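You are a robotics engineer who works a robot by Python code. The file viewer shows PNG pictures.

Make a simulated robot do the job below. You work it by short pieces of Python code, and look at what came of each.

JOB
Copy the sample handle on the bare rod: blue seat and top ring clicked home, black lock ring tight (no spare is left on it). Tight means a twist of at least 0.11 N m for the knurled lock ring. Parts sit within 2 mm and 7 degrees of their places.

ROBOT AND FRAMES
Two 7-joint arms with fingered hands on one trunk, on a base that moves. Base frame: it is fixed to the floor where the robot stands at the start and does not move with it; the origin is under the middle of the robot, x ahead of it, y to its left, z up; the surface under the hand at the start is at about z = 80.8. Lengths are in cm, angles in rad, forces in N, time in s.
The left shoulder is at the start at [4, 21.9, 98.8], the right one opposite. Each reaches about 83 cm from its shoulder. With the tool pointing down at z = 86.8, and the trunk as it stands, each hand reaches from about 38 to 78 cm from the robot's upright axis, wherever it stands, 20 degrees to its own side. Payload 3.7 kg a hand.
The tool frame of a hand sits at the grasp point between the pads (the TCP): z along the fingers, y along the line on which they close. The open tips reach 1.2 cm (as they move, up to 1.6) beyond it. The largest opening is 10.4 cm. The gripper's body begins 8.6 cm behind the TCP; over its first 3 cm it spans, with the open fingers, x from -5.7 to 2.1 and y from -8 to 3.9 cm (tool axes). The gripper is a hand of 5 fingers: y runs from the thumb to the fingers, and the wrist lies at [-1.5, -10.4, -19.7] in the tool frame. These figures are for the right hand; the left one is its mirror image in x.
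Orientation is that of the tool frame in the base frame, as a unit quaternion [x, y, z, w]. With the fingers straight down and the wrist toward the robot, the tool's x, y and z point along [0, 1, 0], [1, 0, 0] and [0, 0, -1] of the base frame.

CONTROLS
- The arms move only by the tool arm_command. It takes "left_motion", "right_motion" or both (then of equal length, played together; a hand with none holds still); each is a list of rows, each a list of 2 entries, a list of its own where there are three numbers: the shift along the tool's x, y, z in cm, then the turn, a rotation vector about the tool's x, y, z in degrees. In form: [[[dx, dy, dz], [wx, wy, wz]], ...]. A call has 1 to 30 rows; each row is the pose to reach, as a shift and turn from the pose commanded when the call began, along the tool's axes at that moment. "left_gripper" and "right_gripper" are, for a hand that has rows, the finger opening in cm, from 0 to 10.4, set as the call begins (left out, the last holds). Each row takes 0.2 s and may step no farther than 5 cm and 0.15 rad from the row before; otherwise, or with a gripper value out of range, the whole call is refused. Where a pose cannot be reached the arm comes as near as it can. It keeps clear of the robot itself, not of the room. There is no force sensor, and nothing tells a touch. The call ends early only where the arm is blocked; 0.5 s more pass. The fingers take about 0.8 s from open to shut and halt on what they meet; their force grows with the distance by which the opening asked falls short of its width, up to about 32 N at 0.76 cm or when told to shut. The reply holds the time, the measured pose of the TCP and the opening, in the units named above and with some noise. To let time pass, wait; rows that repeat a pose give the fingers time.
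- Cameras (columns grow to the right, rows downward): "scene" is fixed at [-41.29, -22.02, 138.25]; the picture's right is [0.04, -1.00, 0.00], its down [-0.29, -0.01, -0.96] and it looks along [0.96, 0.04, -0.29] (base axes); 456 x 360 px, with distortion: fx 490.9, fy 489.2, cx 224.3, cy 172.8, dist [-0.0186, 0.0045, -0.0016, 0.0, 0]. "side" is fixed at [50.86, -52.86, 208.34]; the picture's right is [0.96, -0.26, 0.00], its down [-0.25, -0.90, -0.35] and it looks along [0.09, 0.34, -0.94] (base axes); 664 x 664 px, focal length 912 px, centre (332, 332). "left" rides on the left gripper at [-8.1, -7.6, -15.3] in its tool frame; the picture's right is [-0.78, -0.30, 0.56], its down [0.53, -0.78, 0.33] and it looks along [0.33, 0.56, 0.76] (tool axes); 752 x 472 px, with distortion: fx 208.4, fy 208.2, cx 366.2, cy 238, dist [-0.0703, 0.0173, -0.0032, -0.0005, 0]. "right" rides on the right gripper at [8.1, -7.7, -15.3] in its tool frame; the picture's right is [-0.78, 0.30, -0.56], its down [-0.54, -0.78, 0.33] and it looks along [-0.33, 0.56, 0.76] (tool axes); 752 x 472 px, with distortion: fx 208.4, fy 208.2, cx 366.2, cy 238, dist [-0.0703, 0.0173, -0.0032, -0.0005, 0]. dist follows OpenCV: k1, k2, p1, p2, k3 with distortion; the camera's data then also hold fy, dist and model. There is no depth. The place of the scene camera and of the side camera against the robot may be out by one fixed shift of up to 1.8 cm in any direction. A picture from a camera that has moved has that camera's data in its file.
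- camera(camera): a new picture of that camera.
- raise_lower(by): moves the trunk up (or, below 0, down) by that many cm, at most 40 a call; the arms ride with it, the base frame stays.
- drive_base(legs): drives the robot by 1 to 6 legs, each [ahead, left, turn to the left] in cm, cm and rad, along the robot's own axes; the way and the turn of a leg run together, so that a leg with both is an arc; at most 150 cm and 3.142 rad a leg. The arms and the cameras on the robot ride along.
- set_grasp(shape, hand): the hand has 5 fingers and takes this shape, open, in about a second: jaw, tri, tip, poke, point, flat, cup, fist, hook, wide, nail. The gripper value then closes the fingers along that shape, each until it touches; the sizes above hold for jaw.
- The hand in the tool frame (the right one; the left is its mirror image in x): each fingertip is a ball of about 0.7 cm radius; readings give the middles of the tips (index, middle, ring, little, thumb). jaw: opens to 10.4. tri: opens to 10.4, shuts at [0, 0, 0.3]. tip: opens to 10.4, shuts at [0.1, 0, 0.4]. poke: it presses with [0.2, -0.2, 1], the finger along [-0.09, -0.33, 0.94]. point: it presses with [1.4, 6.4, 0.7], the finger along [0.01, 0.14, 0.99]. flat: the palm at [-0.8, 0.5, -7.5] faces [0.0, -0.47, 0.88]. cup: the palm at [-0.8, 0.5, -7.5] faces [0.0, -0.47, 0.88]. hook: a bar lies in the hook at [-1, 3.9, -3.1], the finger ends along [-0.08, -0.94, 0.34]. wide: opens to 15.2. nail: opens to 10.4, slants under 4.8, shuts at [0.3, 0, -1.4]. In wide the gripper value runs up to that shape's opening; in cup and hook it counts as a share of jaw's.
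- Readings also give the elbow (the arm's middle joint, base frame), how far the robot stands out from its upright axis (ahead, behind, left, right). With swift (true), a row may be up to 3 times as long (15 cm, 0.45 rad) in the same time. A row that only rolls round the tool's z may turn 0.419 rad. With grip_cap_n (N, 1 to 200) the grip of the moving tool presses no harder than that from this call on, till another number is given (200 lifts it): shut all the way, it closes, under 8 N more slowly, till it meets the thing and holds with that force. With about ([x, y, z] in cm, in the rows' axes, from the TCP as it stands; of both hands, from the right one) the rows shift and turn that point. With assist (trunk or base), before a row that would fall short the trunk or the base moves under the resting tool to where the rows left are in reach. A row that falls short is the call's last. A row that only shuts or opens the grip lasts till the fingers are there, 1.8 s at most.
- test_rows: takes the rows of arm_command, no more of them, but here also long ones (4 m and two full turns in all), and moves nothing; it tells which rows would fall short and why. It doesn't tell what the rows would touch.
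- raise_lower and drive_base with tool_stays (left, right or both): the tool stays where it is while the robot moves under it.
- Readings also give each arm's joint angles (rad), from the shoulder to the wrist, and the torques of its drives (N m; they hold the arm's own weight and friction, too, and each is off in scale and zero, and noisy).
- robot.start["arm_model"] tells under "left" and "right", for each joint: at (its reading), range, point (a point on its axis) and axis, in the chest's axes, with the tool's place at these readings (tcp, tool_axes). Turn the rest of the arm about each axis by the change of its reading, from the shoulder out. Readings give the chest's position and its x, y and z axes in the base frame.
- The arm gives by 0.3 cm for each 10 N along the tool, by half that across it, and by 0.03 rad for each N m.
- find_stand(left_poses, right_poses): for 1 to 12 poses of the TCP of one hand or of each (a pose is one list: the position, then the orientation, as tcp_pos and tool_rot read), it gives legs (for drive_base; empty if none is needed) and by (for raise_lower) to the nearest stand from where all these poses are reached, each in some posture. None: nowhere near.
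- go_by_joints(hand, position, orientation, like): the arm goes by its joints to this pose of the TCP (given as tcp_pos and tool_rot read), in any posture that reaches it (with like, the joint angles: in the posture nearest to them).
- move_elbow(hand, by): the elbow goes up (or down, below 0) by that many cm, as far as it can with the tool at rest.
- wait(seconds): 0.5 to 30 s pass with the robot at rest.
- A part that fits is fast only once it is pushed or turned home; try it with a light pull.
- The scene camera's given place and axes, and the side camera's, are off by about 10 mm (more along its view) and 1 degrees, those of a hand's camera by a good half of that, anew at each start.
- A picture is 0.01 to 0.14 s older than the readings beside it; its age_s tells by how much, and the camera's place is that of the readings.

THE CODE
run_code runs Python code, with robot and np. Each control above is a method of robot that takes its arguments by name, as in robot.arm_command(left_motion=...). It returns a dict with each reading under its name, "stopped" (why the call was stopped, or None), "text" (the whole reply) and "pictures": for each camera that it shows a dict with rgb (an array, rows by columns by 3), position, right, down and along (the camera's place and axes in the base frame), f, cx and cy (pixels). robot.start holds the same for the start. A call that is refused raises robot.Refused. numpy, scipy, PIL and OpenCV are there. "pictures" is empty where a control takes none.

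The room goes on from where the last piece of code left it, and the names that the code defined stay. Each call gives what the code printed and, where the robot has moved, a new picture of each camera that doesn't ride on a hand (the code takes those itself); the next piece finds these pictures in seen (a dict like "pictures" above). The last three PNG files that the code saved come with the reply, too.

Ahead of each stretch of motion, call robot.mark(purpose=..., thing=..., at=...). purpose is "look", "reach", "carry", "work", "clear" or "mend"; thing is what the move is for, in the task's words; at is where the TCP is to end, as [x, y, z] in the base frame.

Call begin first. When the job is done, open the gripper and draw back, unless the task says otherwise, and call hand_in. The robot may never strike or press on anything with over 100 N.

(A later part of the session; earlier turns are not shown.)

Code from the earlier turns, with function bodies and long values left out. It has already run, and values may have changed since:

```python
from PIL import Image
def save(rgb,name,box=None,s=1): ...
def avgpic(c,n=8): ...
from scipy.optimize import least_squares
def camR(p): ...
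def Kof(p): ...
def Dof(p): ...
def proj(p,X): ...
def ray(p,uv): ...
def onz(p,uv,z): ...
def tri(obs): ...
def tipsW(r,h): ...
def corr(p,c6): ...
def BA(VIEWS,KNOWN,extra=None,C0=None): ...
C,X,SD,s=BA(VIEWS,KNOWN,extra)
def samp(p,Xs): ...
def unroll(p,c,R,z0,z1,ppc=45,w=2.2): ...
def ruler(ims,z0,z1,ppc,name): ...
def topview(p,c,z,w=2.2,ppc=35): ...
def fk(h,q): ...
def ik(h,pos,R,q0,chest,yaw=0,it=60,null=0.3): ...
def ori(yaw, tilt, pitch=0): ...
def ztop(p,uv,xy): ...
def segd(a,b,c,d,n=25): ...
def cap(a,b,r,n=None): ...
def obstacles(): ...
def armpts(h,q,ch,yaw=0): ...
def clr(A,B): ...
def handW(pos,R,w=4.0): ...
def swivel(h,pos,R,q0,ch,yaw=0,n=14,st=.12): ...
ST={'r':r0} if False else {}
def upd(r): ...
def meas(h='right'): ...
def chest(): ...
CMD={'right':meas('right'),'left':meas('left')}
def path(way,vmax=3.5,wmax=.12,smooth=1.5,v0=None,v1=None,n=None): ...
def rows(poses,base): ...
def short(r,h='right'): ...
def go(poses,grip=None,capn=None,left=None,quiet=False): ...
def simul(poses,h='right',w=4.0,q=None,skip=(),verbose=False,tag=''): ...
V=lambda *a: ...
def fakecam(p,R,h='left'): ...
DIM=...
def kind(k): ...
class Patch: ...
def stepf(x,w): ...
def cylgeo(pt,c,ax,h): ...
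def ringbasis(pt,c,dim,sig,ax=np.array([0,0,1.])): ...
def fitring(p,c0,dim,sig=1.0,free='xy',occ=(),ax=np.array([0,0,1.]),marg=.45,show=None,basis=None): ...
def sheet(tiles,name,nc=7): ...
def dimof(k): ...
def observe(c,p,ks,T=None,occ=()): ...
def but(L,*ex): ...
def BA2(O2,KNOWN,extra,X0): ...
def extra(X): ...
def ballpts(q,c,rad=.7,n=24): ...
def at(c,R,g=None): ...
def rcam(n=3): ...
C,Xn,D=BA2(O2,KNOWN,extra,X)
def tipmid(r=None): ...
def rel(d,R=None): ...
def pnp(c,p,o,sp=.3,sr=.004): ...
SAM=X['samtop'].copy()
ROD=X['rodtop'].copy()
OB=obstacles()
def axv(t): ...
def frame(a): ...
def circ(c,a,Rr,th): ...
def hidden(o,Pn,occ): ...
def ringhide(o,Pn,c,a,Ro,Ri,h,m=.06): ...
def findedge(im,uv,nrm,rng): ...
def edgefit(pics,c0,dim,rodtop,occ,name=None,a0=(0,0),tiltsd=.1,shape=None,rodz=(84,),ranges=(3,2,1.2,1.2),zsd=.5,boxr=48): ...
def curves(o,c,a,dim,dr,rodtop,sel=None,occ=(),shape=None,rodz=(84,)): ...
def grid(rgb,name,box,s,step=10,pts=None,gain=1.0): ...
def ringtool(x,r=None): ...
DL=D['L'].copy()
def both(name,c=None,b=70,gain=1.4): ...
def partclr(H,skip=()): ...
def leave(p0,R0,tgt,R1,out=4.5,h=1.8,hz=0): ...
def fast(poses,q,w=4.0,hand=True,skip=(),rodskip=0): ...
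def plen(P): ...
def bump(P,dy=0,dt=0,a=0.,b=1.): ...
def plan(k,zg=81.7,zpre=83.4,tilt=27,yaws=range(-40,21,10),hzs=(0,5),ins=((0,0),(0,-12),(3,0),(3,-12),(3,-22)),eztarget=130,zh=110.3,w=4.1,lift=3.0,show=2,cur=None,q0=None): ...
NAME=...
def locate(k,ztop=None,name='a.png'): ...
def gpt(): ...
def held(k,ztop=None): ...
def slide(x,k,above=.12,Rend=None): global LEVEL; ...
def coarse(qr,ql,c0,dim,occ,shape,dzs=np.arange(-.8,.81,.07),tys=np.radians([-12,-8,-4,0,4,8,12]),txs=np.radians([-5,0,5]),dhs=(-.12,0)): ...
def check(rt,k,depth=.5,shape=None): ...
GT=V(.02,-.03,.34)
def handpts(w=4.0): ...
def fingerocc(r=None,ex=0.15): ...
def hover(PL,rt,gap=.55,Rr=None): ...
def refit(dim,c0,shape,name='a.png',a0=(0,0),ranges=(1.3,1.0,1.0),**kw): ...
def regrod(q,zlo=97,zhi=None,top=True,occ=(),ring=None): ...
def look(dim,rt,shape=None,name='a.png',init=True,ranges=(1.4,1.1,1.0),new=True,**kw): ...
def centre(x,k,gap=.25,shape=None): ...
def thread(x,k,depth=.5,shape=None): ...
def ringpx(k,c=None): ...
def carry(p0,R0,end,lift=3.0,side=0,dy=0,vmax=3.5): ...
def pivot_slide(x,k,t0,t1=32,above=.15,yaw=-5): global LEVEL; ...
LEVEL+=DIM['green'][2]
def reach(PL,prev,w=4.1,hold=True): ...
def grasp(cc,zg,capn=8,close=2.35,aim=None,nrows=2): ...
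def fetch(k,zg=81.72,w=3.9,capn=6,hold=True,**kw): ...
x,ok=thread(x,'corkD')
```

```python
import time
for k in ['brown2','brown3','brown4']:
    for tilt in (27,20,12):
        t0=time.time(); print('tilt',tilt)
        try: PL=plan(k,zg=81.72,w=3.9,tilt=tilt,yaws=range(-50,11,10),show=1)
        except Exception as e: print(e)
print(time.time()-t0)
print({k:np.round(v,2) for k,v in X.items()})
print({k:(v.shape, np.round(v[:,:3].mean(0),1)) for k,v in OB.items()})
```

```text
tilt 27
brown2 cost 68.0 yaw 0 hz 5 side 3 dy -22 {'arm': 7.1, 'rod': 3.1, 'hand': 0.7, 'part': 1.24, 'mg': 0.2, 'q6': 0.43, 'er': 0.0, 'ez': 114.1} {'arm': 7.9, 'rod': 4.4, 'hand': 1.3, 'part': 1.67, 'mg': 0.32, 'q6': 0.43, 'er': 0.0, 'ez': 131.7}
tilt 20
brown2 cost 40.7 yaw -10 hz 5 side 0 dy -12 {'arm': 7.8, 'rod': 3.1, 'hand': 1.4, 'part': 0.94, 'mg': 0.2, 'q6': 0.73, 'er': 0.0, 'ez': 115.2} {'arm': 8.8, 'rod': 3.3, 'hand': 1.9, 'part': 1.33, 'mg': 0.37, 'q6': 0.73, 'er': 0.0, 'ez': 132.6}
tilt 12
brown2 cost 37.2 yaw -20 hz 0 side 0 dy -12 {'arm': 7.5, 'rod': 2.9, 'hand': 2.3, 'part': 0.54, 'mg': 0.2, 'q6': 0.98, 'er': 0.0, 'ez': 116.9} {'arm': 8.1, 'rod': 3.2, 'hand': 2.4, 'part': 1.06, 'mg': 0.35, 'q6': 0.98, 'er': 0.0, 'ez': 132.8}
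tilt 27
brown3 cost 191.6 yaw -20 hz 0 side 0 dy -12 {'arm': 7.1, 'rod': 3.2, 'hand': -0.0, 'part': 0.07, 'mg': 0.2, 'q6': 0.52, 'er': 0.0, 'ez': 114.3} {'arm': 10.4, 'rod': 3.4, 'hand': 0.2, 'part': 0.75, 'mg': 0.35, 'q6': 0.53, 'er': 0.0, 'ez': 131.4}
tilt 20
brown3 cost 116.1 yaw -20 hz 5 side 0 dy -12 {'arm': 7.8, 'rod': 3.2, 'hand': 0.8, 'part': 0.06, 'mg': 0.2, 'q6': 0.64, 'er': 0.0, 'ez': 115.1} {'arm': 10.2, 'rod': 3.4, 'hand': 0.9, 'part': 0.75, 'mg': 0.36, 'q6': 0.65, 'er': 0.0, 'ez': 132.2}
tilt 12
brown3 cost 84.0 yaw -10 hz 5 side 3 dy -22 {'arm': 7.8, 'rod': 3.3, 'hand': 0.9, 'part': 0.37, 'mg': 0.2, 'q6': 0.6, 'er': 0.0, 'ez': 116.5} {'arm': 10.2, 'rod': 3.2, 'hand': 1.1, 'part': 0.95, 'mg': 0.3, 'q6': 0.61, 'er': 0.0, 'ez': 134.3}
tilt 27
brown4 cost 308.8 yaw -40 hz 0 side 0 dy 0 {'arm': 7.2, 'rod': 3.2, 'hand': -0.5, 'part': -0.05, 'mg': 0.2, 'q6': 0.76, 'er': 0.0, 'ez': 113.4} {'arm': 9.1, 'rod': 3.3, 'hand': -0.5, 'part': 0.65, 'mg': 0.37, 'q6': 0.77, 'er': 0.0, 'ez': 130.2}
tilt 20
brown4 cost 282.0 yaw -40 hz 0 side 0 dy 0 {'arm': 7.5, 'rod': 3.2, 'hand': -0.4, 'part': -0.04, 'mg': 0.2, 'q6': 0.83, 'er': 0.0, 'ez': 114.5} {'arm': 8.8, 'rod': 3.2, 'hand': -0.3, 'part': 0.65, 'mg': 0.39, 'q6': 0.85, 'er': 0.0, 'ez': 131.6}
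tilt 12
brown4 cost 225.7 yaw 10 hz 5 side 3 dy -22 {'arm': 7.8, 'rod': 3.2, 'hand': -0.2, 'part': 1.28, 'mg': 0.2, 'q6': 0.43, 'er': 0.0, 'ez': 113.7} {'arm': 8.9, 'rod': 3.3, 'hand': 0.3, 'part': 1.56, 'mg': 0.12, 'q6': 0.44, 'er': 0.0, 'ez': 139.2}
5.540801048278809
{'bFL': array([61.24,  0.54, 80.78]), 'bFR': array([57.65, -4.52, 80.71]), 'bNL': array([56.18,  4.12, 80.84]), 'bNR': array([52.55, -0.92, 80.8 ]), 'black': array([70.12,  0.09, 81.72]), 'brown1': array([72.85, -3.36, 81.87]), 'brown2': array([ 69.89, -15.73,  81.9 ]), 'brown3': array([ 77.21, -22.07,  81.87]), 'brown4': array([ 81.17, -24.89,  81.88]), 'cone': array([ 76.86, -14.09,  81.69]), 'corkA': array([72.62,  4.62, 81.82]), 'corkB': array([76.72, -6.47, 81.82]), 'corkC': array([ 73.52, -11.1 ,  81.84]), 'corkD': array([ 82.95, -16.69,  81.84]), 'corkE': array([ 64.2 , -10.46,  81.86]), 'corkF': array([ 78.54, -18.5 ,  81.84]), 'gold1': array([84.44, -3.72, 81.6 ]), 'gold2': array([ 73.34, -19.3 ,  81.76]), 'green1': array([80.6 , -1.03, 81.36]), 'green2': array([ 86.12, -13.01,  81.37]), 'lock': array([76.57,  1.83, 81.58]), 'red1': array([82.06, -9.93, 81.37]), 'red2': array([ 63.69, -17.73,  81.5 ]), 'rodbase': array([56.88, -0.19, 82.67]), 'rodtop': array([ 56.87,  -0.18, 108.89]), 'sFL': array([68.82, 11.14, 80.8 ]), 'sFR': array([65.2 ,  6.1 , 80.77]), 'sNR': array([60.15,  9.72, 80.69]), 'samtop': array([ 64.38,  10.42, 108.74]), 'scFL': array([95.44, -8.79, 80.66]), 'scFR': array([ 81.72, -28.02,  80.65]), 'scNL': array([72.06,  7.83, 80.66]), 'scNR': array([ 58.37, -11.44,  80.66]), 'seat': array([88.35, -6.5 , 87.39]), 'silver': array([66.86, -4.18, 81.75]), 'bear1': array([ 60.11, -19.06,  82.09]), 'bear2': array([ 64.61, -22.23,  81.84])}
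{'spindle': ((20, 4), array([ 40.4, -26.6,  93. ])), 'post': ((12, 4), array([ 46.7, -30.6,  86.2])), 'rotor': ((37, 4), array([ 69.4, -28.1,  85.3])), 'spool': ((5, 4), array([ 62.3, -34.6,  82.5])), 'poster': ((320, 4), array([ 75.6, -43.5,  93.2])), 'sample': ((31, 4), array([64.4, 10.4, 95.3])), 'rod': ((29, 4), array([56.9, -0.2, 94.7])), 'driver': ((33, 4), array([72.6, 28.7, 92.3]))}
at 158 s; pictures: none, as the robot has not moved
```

```python
for tilt in (27,24,22,20,17):
    print('tilt',tilt); PL=plan('brown2',zg=81.72,w=3.9,tilt=tilt,yaws=range(-40,16,5),show=3)
for tilt in (27,25,24,22,20):
    p,R=at(V(*ROD[:2],92.3),ori(-5,tilt)); print(tilt,clr(handW(p,R,2.5)[8:],OB['rod']))
print(OB['rotor'].round(1))
```

```text
tilt 27
brown2 cost 68.0 yaw 0 hz 5 side 3 dy -22 {'arm': 7.1, 'rod': 3.1, 'hand': 0.7, 'part': 1.24, 'mg': 0.2, 'q6': 0.43, 'er': 0.0, 'ez': 114.1} {'arm': 7.9, 'rod': 4.4, 'hand': 1.3, 'part': 1.67, 'mg': 0.32, 'q6': 0.43, 'er': 0.0, 'ez': 131.7}
brown2 cost 68.3 yaw 0 hz 5 side 0 dy -12 {'arm': 7.1, 'rod': 3.1, 'hand': 0.7, 'part': 1.24, 'mg': 0.2, 'q6': 0.43, 'er': 0.0, 'ez': 114.1} {'arm': 7.8, 'rod': 3.4, 'hand': 1.3, 'part': 1.66, 'mg': 0.35, 'q6': 0.43, 'er': 0.0, 'ez': 132.5}
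brown2 cost 69.6 yaw -5 hz 5 side 3 dy -22 {'arm': 6.6, 'rod': 3.1, 'hand': 0.7, 'part': 1.07, 'mg': 0.2, 'q6': 0.53, 'er': 0.0, 'ez': 113.8} {'arm': 7.4, 'rod': 4.4, 'hand': 1.1, 'part': 1.5, 'mg': 0.31, 'q6': 0.53, 'er': 0.0, 'ez': 131.1}
tilt 24
brown2 cost 43.9 yaw 0 hz 5 side 3 dy -22 {'arm': 7.6, 'rod': 3.1, 'hand': 1.3, 'part': 1.34, 'mg': 0.2, 'q6': 0.48, 'er': 0.0, 'ez': 114.8} {'arm': 8.4, 'rod': 4.4, 'hand': 1.7, 'part': 1.67, 'mg': 0.33, 'q6': 0.48, 'er': 0.0, 'ez': 132.4}
brown2 cost 44.9 yaw 0 hz 5 side 0 dy -12 {'arm': 7.6, 'rod': 3.1, 'hand': 1.3, 'part': 1.34, 'mg': 0.2, 'q6': 0.48, 'er': 0.0, 'ez': 114.8} {'arm': 8.3, 'rod': 3.4, 'hand': 1.7, 'part': 1.66, 'mg': 0.34, 'q6': 0.48, 'er': 0.0, 'ez': 133.2}
brown2 cost 47.0 yaw 0 hz 0 side 3 dy -22 {'arm': 7.2, 'rod': 3.4, 'hand': 1.3, 'part': 1.34, 'mg': 0.2, 'q6': 0.46, 'er': 0.0, 'ez': 115.5} {'arm': 8.5, 'rod': 4.4, 'hand': 1.7, 'part': 1.67, 'mg': 0.28, 'q6': 0.46, 'er': 0.0, 'ez': 133.5}
tilt 22
brown2 cost 41.9 yaw 0 hz 5 side 3 dy -22 {'arm': 7.8, 'rod': 3.1, 'hand': 1.5, 'part': 1.37, 'mg': 0.2, 'q6': 0.51, 'er': 0.0, 'ez': 115.2} {'arm': 8.7, 'rod': 4.4, 'hand': 2.0, 'part': 1.67, 'mg': 0.33, 'q6': 0.52, 'er': 0.0, 'ez': 132.9}
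brown2 cost 42.6 yaw 0 hz 5 side 0 dy -12 {'arm': 7.8, 'rod': 3.1, 'hand': 1.5, 'part': 1.37, 'mg': 0.2, 'q6': 0.51, 'er': 0.0, 'ez': 115.2} {'arm': 8.7, 'rod': 3.4, 'hand': 2.0, 'part': 1.66, 'mg': 0.33, 'q6': 0.52, 'er': 0.0, 'ez': 133.5}
brown2 cost 42.8 yaw -5 hz 5 side 3 dy -22 {'arm': 7.7, 'rod': 3.1, 'hand': 1.3, 'part': 1.14, 'mg': 0.2, 'q6': 0.61, 'er': 0.0, 'ez': 114.9} {'arm': 8.4, 'rod': 4.4, 'hand': 1.8, 'part': 1.5, 'mg': 0.36, 'q6': 0.61, 'er': 0.0, 'ez': 132.2}
tilt 20
brown2 cost 39.8 yaw -5 hz 5 side 3 dy -22 {'arm': 7.8, 'rod': 3.1, 'hand': 1.6, 'part': 1.16, 'mg': 0.2, 'q6': 0.64, 'er': 0.0, 'ez': 115.3} {'arm': 8.9, 'rod': 4.4, 'hand': 2.1, 'part': 1.5, 'mg': 0.35, 'q6': 0.64, 'er': 0.0, 'ez': 132.6}
brown2 cost 40.2 yaw -5 hz 5 side 0 dy -12 {'arm': 7.8, 'rod': 3.1, 'hand': 1.6, 'part': 1.16, 'mg': 0.2, 'q6': 0.64, 'er': 0.0, 'ez': 115.3} {'arm': 8.8, 'rod': 3.4, 'hand': 2.1, 'part': 1.49, 'mg': 0.35, 'q6': 0.64, 'er': 0.0, 'ez': 133.2}
brown2 cost 40.7 yaw -10 hz 5 side 0 dy -12 {'arm': 7.8, 'rod': 3.1, 'hand': 1.4, 'part': 0.94, 'mg': 0.2, 'q6': 0.73, 'er': 0.0, 'ez': 115.2} {'arm': 8.8, 'rod': 3.3, 'hand': 1.9, 'part': 1.33, 'mg': 0.37, 'q6': 0.73, 'er': 0.0, 'ez': 132.6}
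tilt 17
brown2 cost 36.9 yaw -20 hz 0 side 0 dy -12 {'arm': 7.5, 'rod': 3.3, 'hand': 1.5, 'part': 0.55, 'mg': 0.2, 'q6': 0.93, 'er': 0.0, 'ez': 115.9} {'arm': 8.6, 'rod': 3.2, 'hand': 2.1, 'part': 1.06, 'mg': 0.37, 'q6': 0.93, 'er': 0.0, 'ez': 132.1}
brown2 cost 37.2 yaw -15 hz 0 side 0 dy -12 {'arm': 7.5, 'rod': 3.3, 'hand': 1.7, 'part': 0.73, 'mg': 0.2, 'q6': 0.84, 'er': 0.0, 'ez': 116.1} {'arm': 8.8, 'rod': 3.3, 'hand': 2.2, 'part': 1.19, 'mg': 0.35, 'q6': 0.85, 'er': 0.0, 'ez': 132.8}
brown2 cost 37.4 yaw -15 hz 0 side 3 dy -22 {'arm': 7.5, 'rod': 3.3, 'hand': 1.7, 'part': 0.73, 'mg': 0.2, 'q6': 0.84, 'er': 0.0, 'ez': 116.1} {'arm': 8.8, 'rod': 4.3, 'hand': 2.2, 'part': 1.2, 'mg': 0.35, 'q6': 0.85, 'er': 0.0, 'ez': 132.3}
27 0.5632838436207819
25 0.5629819353811913
24 0.5628340354853889
22 0.5625445717183002
20 0.5622638519409251
[[ 72.8 -26.   81.    0.9]
 [ 72.8 -26.   81.9   0.9]
 [ 72.8 -26.   82.8   0.9]
 [ 72.8 -26.   83.7   0.9]
 [ 72.8 -26.   84.6   0.9]
 [ 72.8 -26.   85.5   0.9]
 [ 72.8 -26.   86.4   0.9]
 [ 72.8 -26.   87.3   0.9]
 [ 68.2 -32.   81.    0.9]
 [ 68.2 -32.   81.9   0.9]
 [ 68.2 -32.   82.8   0.9]
 [ 68.2 -32.   83.7   0.9]
 [ 68.2 -32.   84.6   0.9]
 [ 68.2 -32.   85.5   0.9]
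 [ 68.2 -32.   86.4   0.9]
 [ 68.2 -32.   87.3   0.9]
 [ 70.6 -29.   81.    2.6]
 [ 70.6 -29.   81.5   2.6]
 [ 70.6 -29.   82.    2.6]
 [ 72.8 -26.   87.    0.4]
 [ 71.9 -25.7  87.    0.4]
 [ 71.1 -25.4  87.    0.4]
 [ 70.2 -25.1  87.    0.4]
 [ 69.4 -24.8  87.    0.4]
 [ 68.5 -24.5  87.    0.4]
 [ 68.5 -24.5  87.    0.4]
 [ 67.9 -25.2  87.    0.4]
 [ 67.3 -25.9  87.    0.4]
 [ 66.8 -26.6  87.    0.4]
 [ 66.2 -27.3  87.    0.4]
 [ 65.6 -28.   87.    0.4]
 [ 68.2 -32.   87.    0.4]
 [ 67.7 -31.2  87.    0.4]
 [ 67.2 -30.4  87.    0.4]
 [ 66.6 -29.6  87.    0.4]
 [ 66.1 -28.8  87.    0.4]
 [ 65.6 -28.   87.    0.4]]
at 158 s; pictures: none, as the robot has not moved
```

```python
PL,x=fetch('brown2',tilt=22,yaws=[-5],hzs=(5,),ins=((0,-12),))
```

```text
brown2 cost 43.3 yaw -5 hz 5 side 0 dy -12 {'arm': 7.7, 'rod': 3.1, 'hand': 1.3, 'part': 1.14, 'mg': 0.2, 'q6': 0.61, 'er': 0.0, 'ez': 114.9} {'arm': 8.4, 'rod': 3.4, 'hand': 1.8, 'part': 1.49, 'mg': 0.36, 'q6': 0.61, 'er': 0.0, 'ez': 132.9}
t 161.3 stop None tcp [ 69.89 -15.93  83.83] err [-0.015 -0.048  0.122] rot [0.45 0.19 0.09] w 3.92 elbow [44.61, -45.98, 115.41] chest z 112.63
   q [1.73, 0.766, -2.155, 1.866, -2.4, 0.634, -1.299] tq [13.6, -1.92, 5.87, 0.59, -0.49, -0.36, -0.02] tips [0.0, 2.62, 0.41] [0.01, -2.89, 0.28]
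ring [ 69.993 -15.682  82.05 ] vs map [0.105 0.051] vs tips [0.227 0.1  ] rms 4.5
grasp z 81.69 -> 81.66 (cmd tcp 81.90) tq 12.22 12.93 w 2.65 tip gap 3.87 [0.11 1.75 0.4 ] [ 0.1  -2.12  0.28]
held in tool [ 0.203 -0.066 -0.004]
{'arm': 8.2, 'rod': 3.4, 'hand': 1.8, 'part': 1.51, 'mg': 0.4, 'q6': 0.64, 'er': 0.0, 'ez': 131.7} over top 1.9
t 167.3 stop None tcp [ 57.02  -0.39 110.85] err [-0.072 -0.102  0.216] rot [ 0.03 -0.01 -0.04] w 2.5 elbow [42.62, -37.47, 131.65] chest z 112.44
   q [2.292, 0.464, -1.733, 2.096, -1.651, 1.182, -1.192] tq [10.64, 0.02, 4.53, -3.09, -0.73, -0.3, -0.07] tips [0.05, 1.82, 0.4] [0.1, -2.12, 0.28]
ring off [ 0.082 -0.203] (init [-0.01  0.03  0.02] sc 3.33 s 0.18) gap 0.48 tilt [0.4 0.7] in tool [-0.087 -0.066  0.219] cam [ 0.07 -0.03 -0.02] [ 0.13 -0.02 -0.03  0.01] [-0.02  0.03 -0.06]
at 167 s; pictures: scene, side, a.png
```

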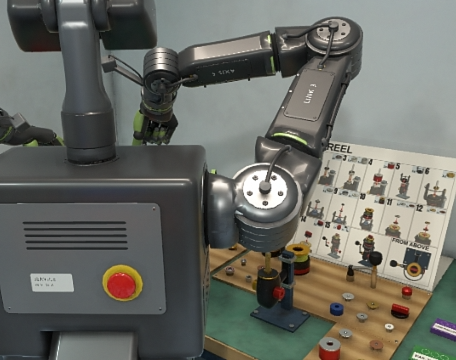

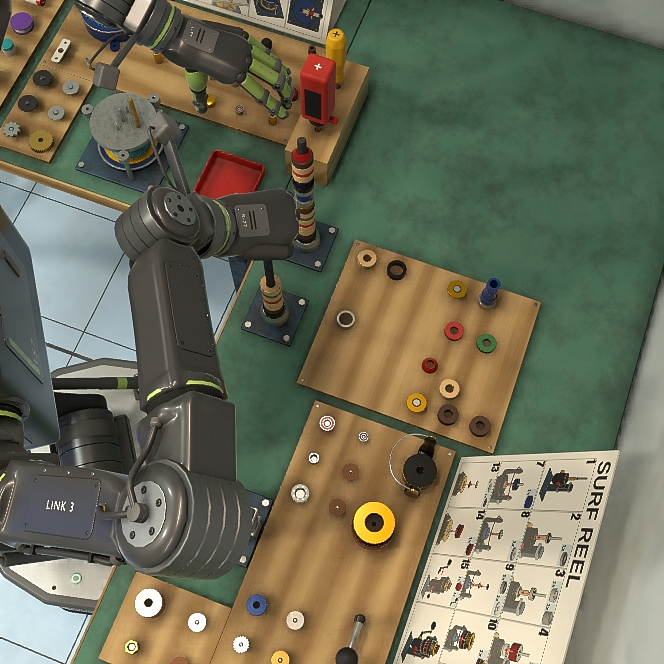

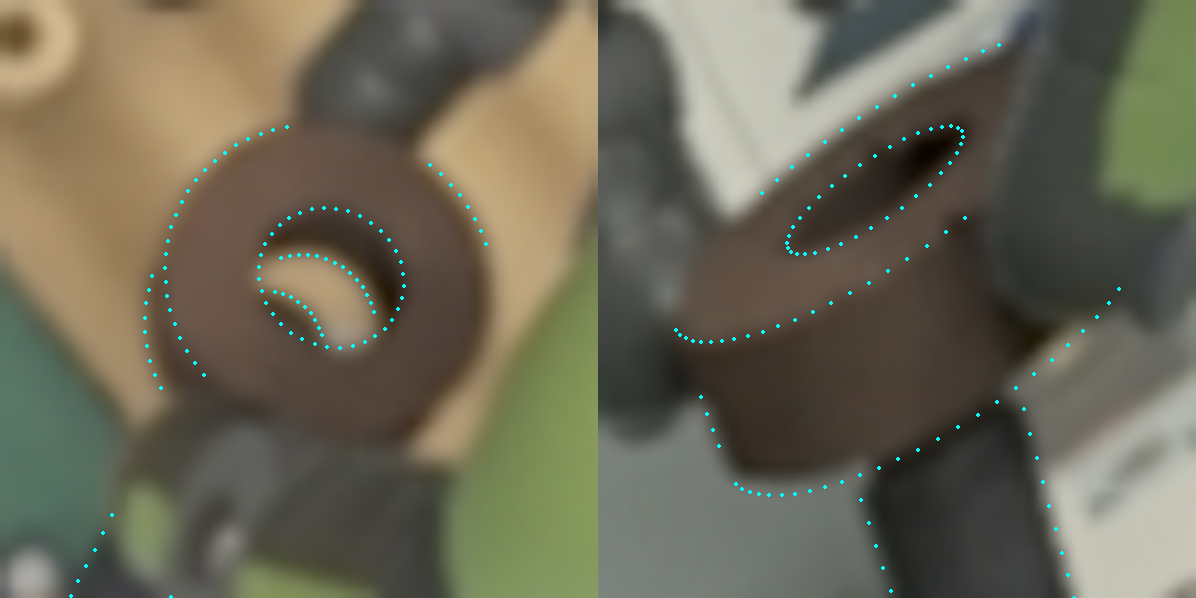

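```python
x=centre(x,'brown2',gap=.2,shape=dict(lead=.15))
```

```text
ring off [-0.186  0.042] (init [-0.06  0.04  0.22] sc 3.38 s 0.00) gap 0.16 tilt [ 1.4 -0.7] in tool [-0.002 -0.038  0.11 ] cam [-0.02  0.09 -0.02] [ 0.12 -0.02 -0.03  0.01] [ 0.04  0.17 -0.04]
at 169 s; pictures: scene, side, a.png
```

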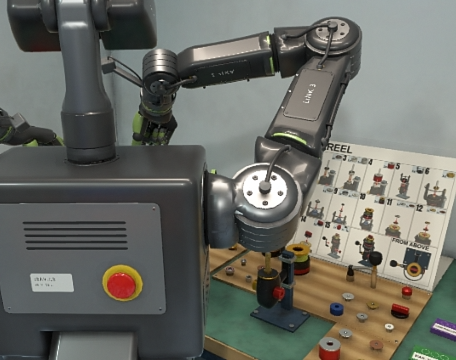

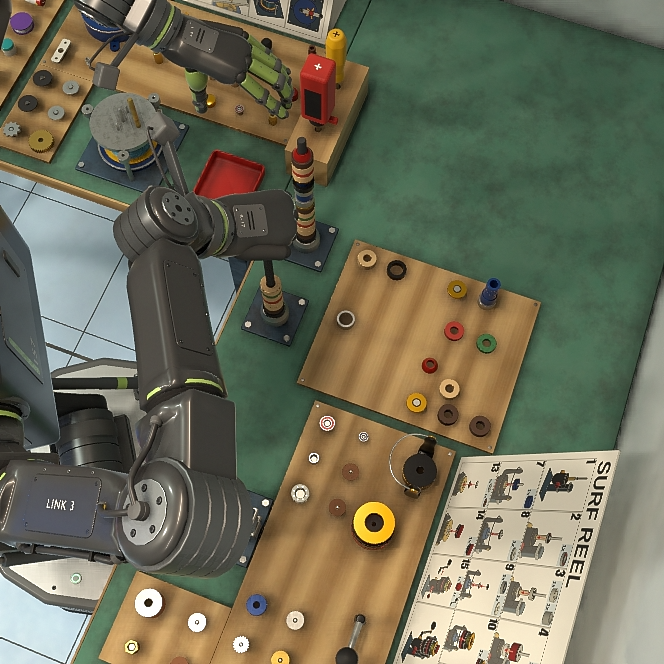

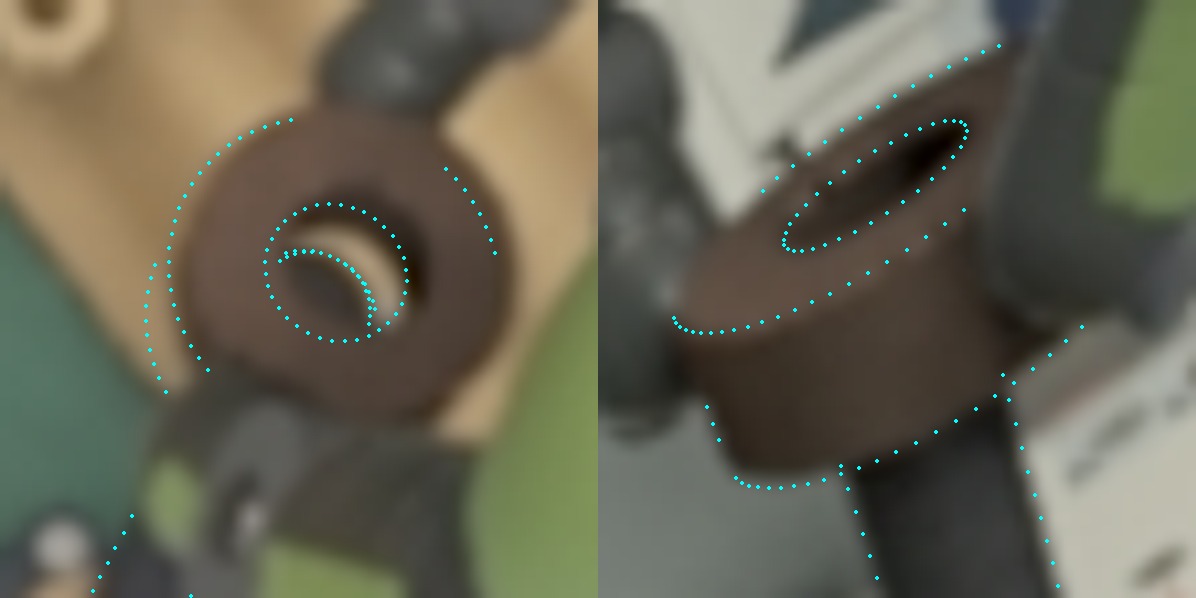

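```python
x=look(DIM['brown'],V(-.05,-.06,.2),dict(lead=.15,bev=.08),init=False)
```

```text
ring off [-0.134 -0.046] (init [-0.17  0.16  0.19] sc 3.70 s -0.06) gap 0.22 tilt [ 1.3 -0.5] in tool [-0.057  0.022  0.023] cam [ 0.11 -0.06  0.01] [ 0.12 -0.02 -0.03  0.01] [ 0.03  0.1  -0.02]
at 169 s; pictures: a.png
```

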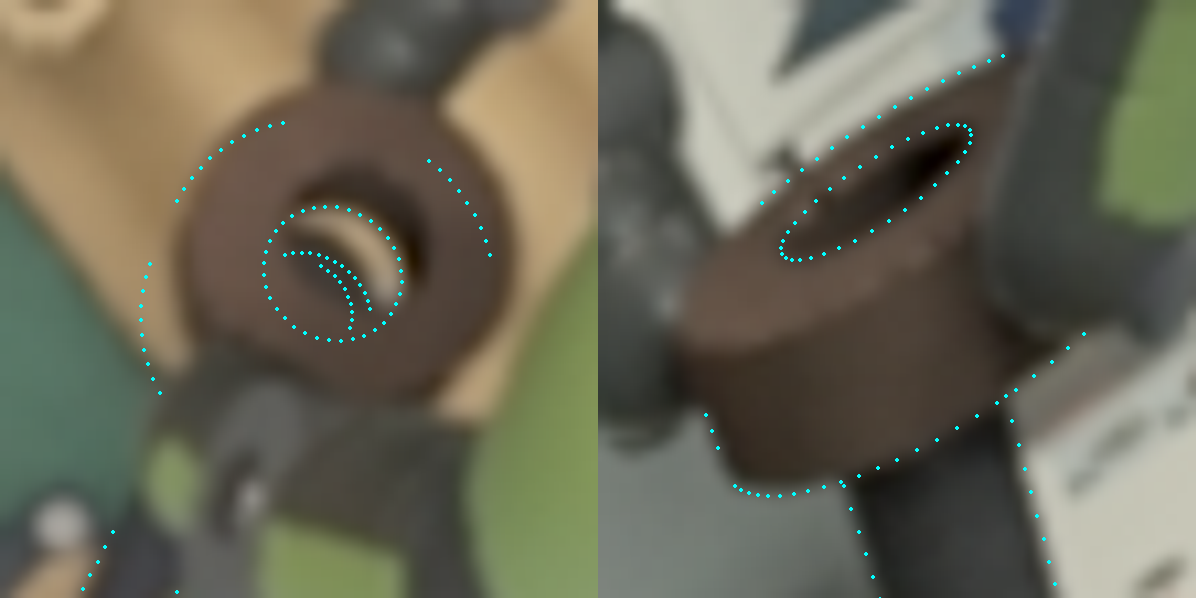

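```python
for i in range(2):
    x=look(DIM['brown'],V(.15,-.066,.14),dict(lead=.15),init=True,ranges=(2,1.4,1.1,1.0))
```

```text
ring off [-0.159  0.003] (init [-0.1   0.08  0.13] sc 3.30 s 0.00) gap 0.27 tilt [ 1.3 -0.7] in tool [ 0.005 -0.007 -0.006] cam [ 0.04  0.05 -0.02] [ 0.12 -0.02 -0.03  0.01] [-0.01  0.09 -0.07]
ring off [-0.153  0.004] (init [-0.1   0.07  0.13] sc 3.30 s 0.00) gap 0.27 tilt [ 1.3 -0.7] in tool [ 0.006 -0.001 -0.002] cam [ 0.04  0.05 -0.01] [ 0.12 -0.02 -0.03  0.01] [ 0.    0.09 -0.06]
at 169 s; pictures: a.png
```

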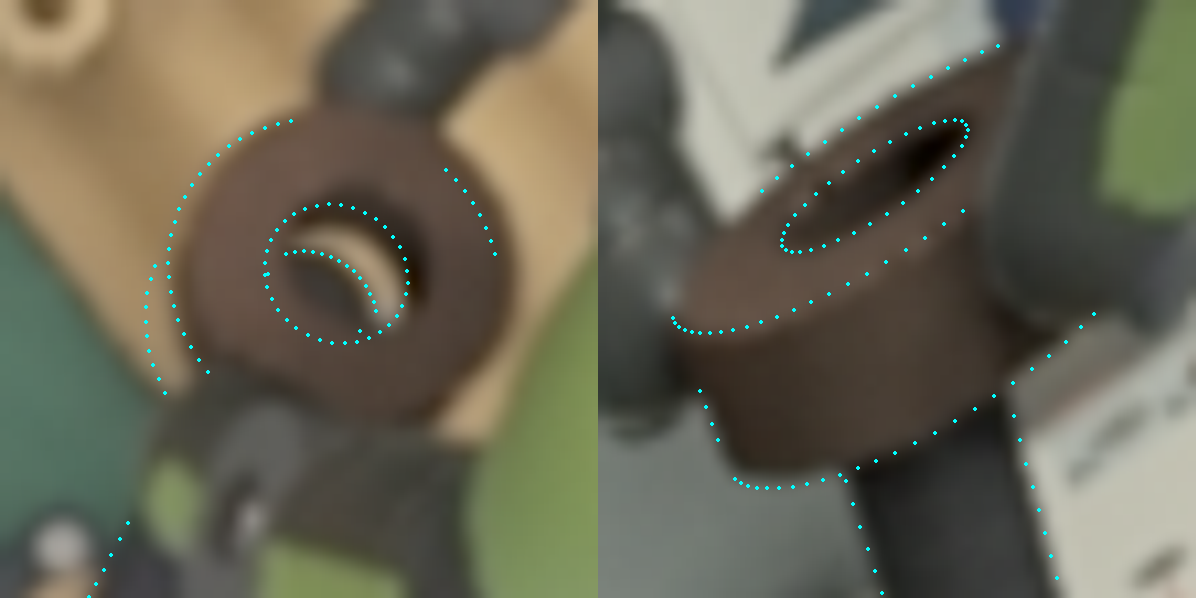

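```python
pr,pl=ST['pics']; qr=corr(corr(pr,C['right']),x[5:11]); u=proj(qr,x[:3])[0]+[2.3,-1.9]
def back(q,u,z,c):
    f=lambda v:proj(q,V(v[0],v[1],z))[0]-u
    return V(*least_squares(f,c[:2]).x,z)
c=back(qr,u,x[2],x[:3]); print(c-x[:3])
qr=corr(pr,C['right']); c=back(qr,u,x[2],x[:3]); p,R=meas(); rt=R.T@(c-p); print(rt)
x=look(DIM['brown'],rt,dict(lead=.15),init=False,new=False)
```

```text
[ 0.245 -0.162  0.   ]
[-0.073  0.296 -0.034]
ring off [-0.142 -0.031] (init [ 0.12 -0.13 -0.03] sc 2.96 s 0.12) gap 0.43 tilt [-2.7  6.4] in tool [ 0.037  0.013 -0.171] cam [-0.07  0.03 -0.04] [ 0.12 -0.02 -0.03  0.01] [ 0.03 -0.02  0.01]
at 169 s; pictures: a.png
```

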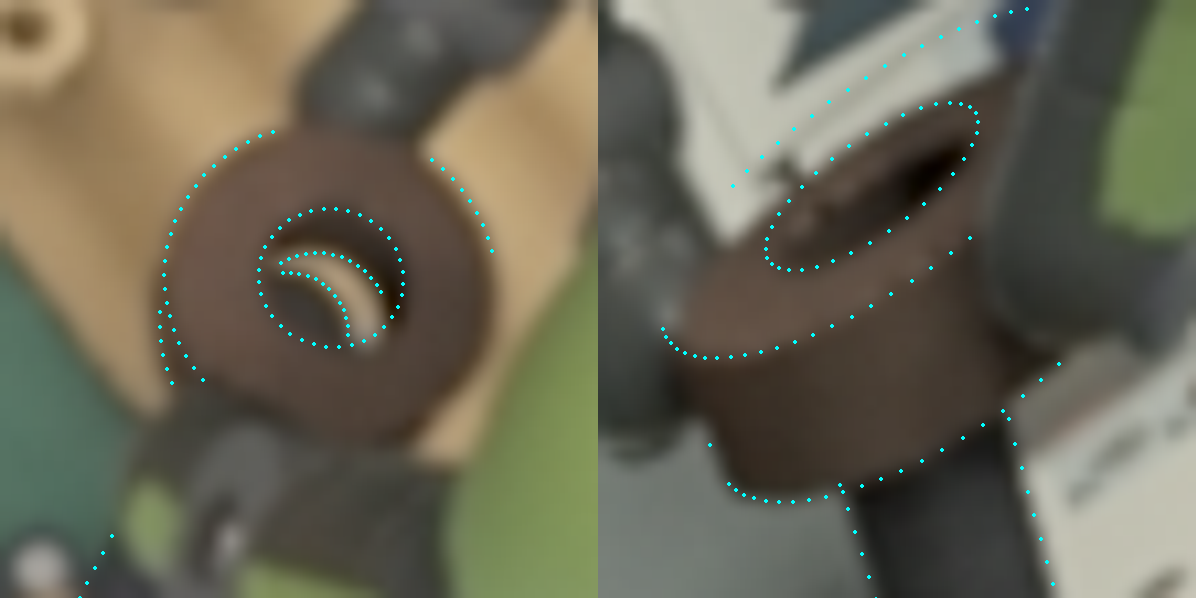

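```python
pr,pl=ST['pics']; qr,ql=corr(pr,C['right']),corr(pl,C['left']+DL+V(.065,-.02,-.07,-.001,.002,-.002))
dim=DIM['brown']; c0=V(ROD[0]-.1,ROD[1]+.0,ROD[2]+.3+1.2)
ql,xr=regrod(ql,occ=fingerocc(ex=.1),ring=(c0,dim))
cb=back(qr,u,c0[2],c0); print('cam shift',c0-cb)
q2=dict(qr); q2['position']=qr['position']+(c0-cb)
for dm,sh in (((1.45,.63,1.2),dict(lead=.15)),((1.43,.63,1.15),dict(lead=.15))):
    x,sd=edgefit([q2,ql],c0,dm,ROD,fingerocc(ex=.08),'a.png',shape=sh,boxr=40,ranges=(1.6,1.3,1.1,1.0),tiltsd=.04)
    print(x[:3]-ROD,np.degrees(x[3:5]),x[5:8],x[11:14],x[14:17],x[20:23],sd[:5])
```

```text
cam shift [-0.243  0.109  0.   ]
[-0.091 -0.083  1.546] [0.365 0.367] [ 0.116 -0.022 -0.005] [-0.01   0.008  0.005] [-0.024  0.026 -0.069] [-0.038 -0.03   0.015] [0.018 0.019 0.056 0.007 0.005]
[-0.12  -0.065  1.605] [0.359 0.431] [ 0.104 -0.02   0.015] [0.003 0.001 0.003] [-0.01  -0.062 -0.032] [-0.009 -0.039  0.012] [0.019 0.019 0.056 0.007 0.005]
at 169 s; pictures: a.png
```

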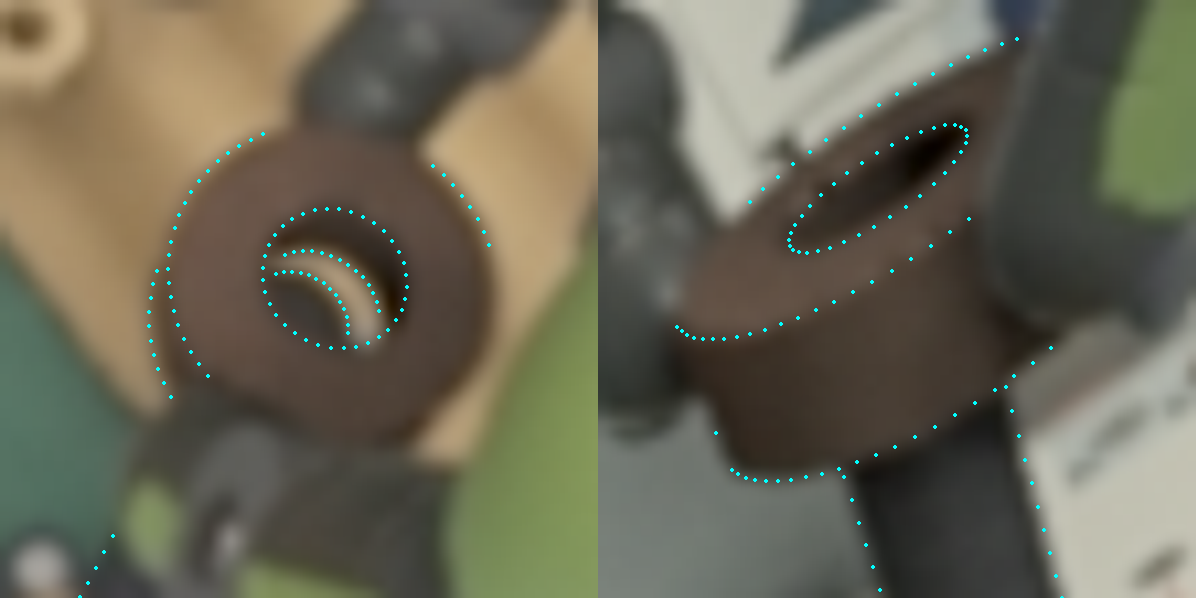

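```python
d=ROD[:2]-x[:2]; print(d)
go([rel([d[0]*.9,d[1]*.9,-z]) for z in (.12,.35,.65,.95)],quiet=True)
x,ok=check(V(.13,-.066,.14),'brown2',.55,dict(lead=.15))
```

```text
[0.12  0.065]
ring off [0.081 0.014] (init [-0.13  0.09  0.15] sc 3.62 s 0.12) gap -0.72 tilt [1.6 1.4] in tool [-0.126  0.05   0.121] cam [ 0.07 -0.01 -0.  ] [ 0.11 -0.02 -0.03  0.01] [ 0.02  0.07 -0.04]
threaded True
at 170 s; pictures: scene, side, b.png
```

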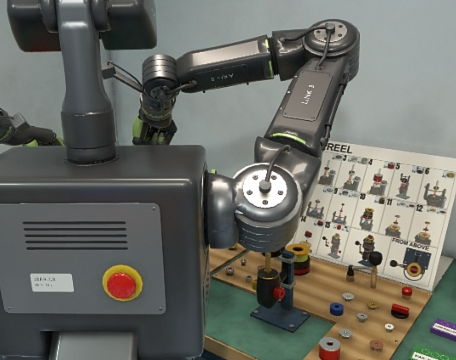

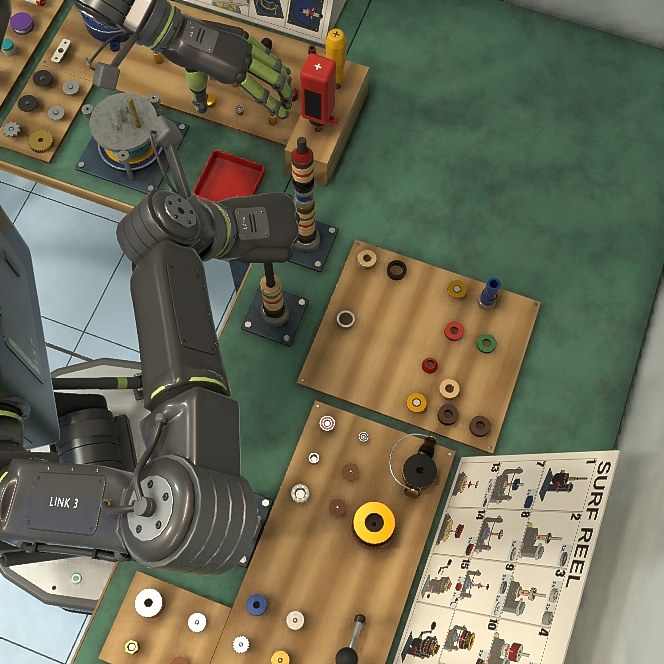

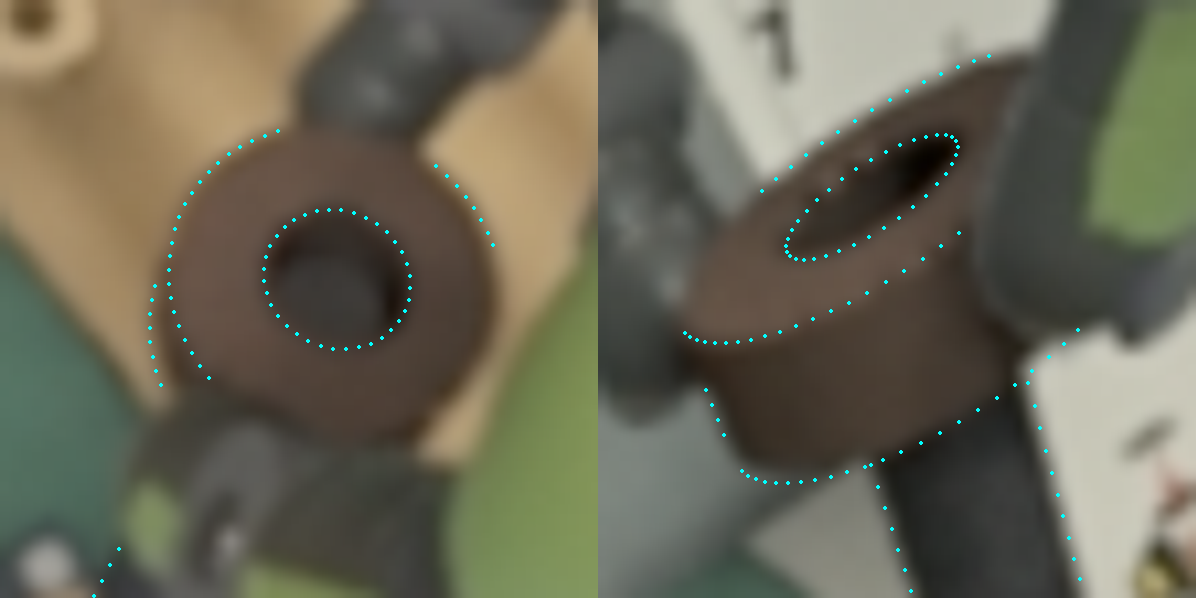

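```python
P=pivot_slide(x,'brown2',22,t1=28,above=.25); r=go(P); LEVEL+=1.22; both('c.png',b=50)
```

```text
rod clearance [0.62, 0.6, 0.61, 0.64, 0.63, 0.6, 0.61, 0.63, 0.6, 0.62, 0.62, 0.6]
slide 16.46 {'arm': 9.5, 'rod': 99.0, 'hand': 99.0, 'part': 99.0, 'mg': 0.24, 'q6': 1.07, 'er': 0.0, 'ez': 121.0}
t 172.8 stop None tcp [56.92 -0.19 93.1 ] err [-0.15  -0.082  0.15 ] rot [-0.08  0.12  0.19] w 2.53 elbow [48.7, -36.98, 120.83] chest z 112.47
   q [1.885, 0.445, -1.99, 2.281, -2.396, 1.105, -0.742] tq [12.0, 0.36, 4.31, 0.35, -0.34, 0.26, -0.13] tips [0.09, 1.84, 0.4] [0.06, -2.13, 0.3]
at 173 s; pictures: scene, side, c.png
```

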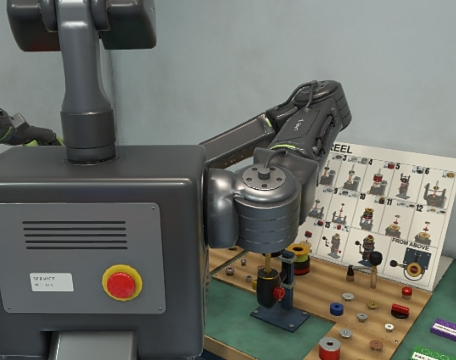

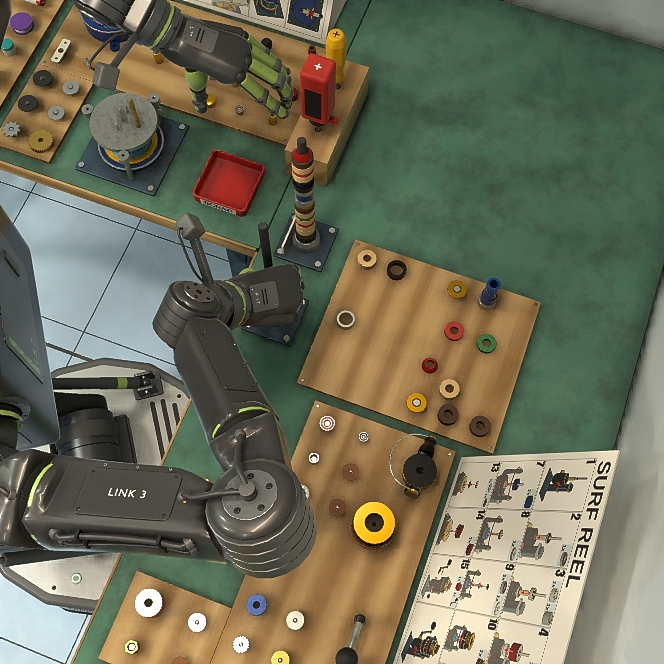

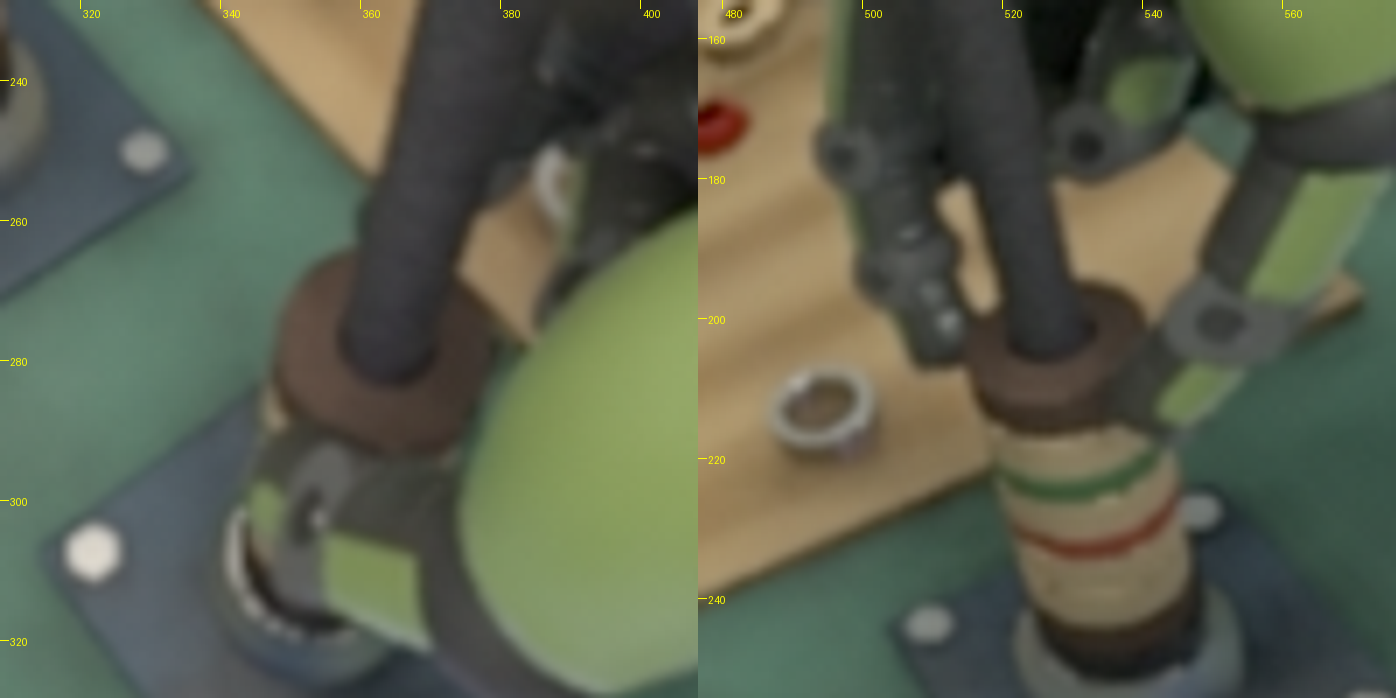

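```python
pl=corr(avgpic('left',4),C['left']+DL+V(.065,-.02,-.07,-.001,.002,-.002)); pr=corr(avgpic('right',4),C['right'])
ps=avgpic('side',6); 
print(C.keys())
ps_c=corr(ps,C['side'])
ims=[unroll(pl,ROD,1.45,81,110,32)*1.3,unroll(pl,np.r_[SAM[:2],0],1.45,81,110,32)*1.3,unroll(pr,np.r_[SAM[:2],0],1.45,81,110,32)*1.3,unroll(ps_c,np.r_[SAM[:2],0],1.45,81,110,32)*1.2,unroll(ps_c,ROD,1.45,81,110,32)*1.2]
ruler(ims,81,110,32,'a.png')
tl=[]
for k in ('gold1','gold2'):
    u=proj(ps_c,X[k])[0].astype(int); b=20
    tl.append(np.asarray(grid(ps['rgb'],'_t.png',(u[0]-b,u[1]-b,u[0]+b,u[1]+b),500/(2*b),step=10,gain=1.2))[:498,:498])
Image.fromarray(np.concatenate(tl,1)).save('b.png')
Image.fromarray(np.clip(pl['rgb']*1.2,0,255).astype(np.uint8)).resize((1504,944),Image.LANCZOS).save('c.png')
```

```text
dict_keys(['scene', 'side', 'left', 'right'])
at 173 s; pictures: _t.png, b.png, c.png
```

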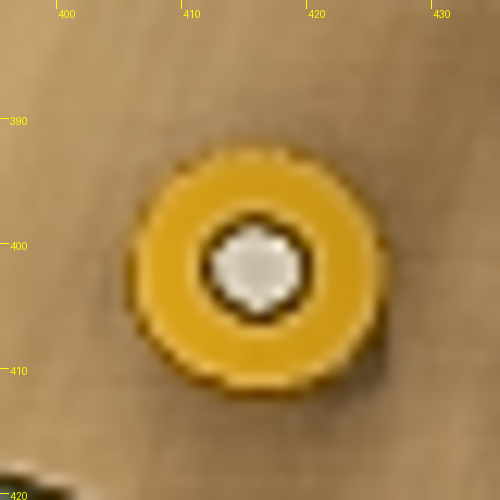

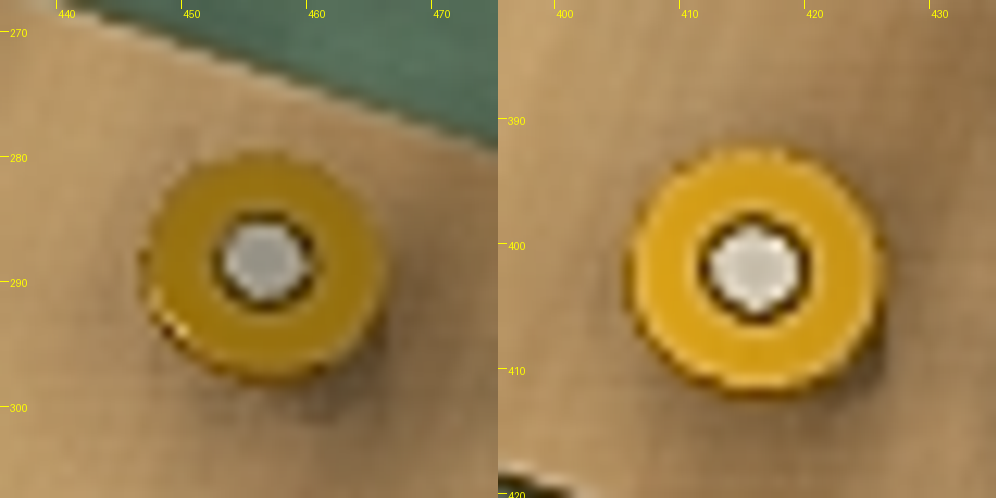

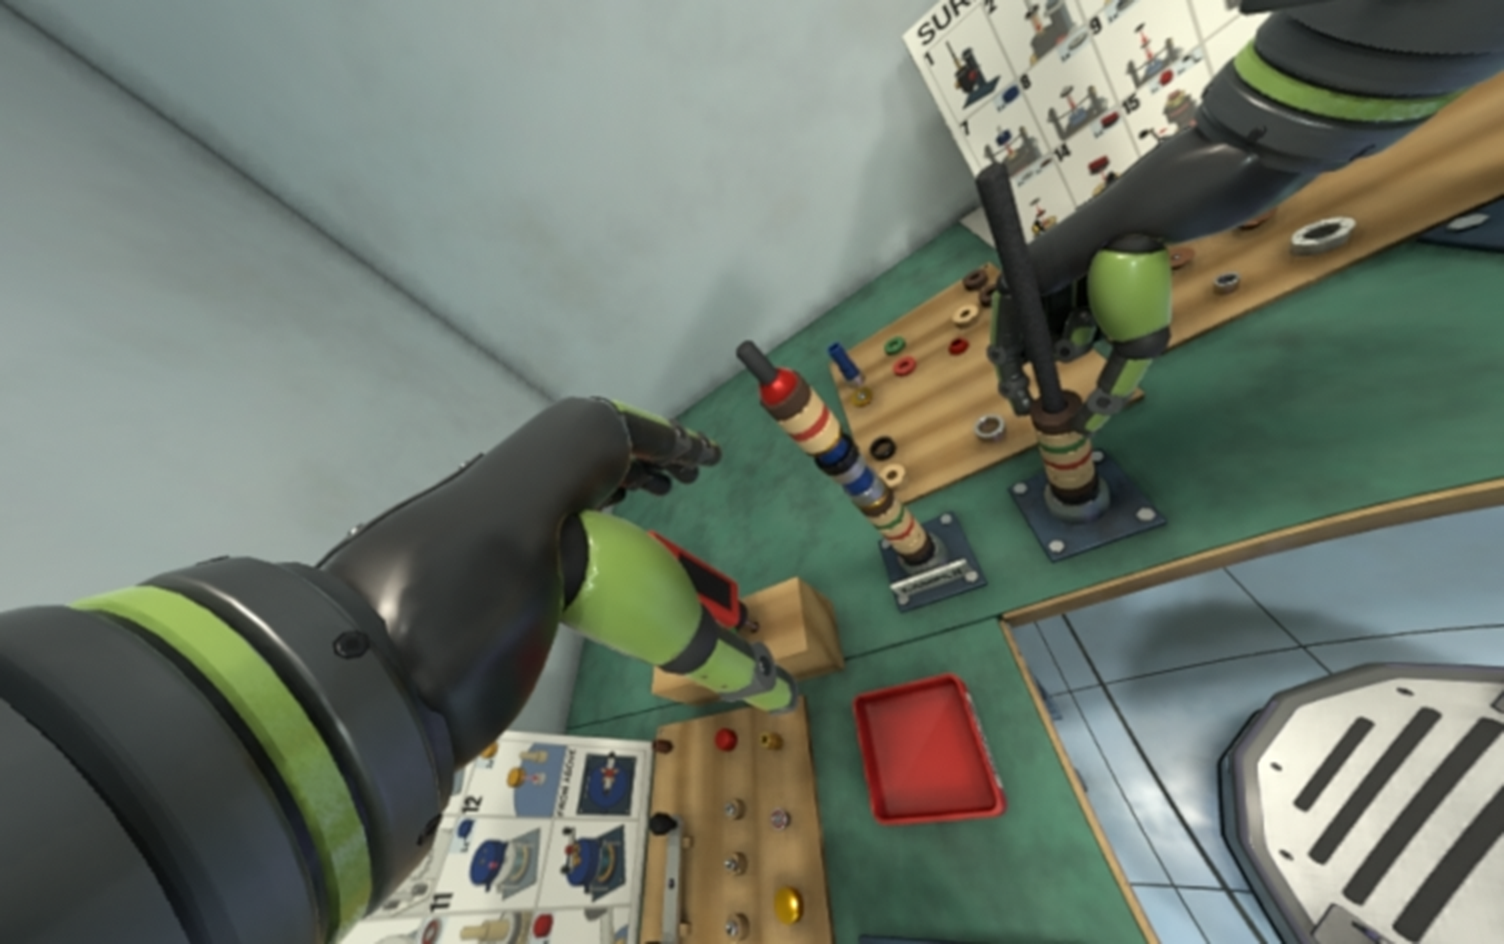

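View a.png

```text
The path a.png is not an absolute path, it should start with `/`. Maybe you meant /a.png?
```

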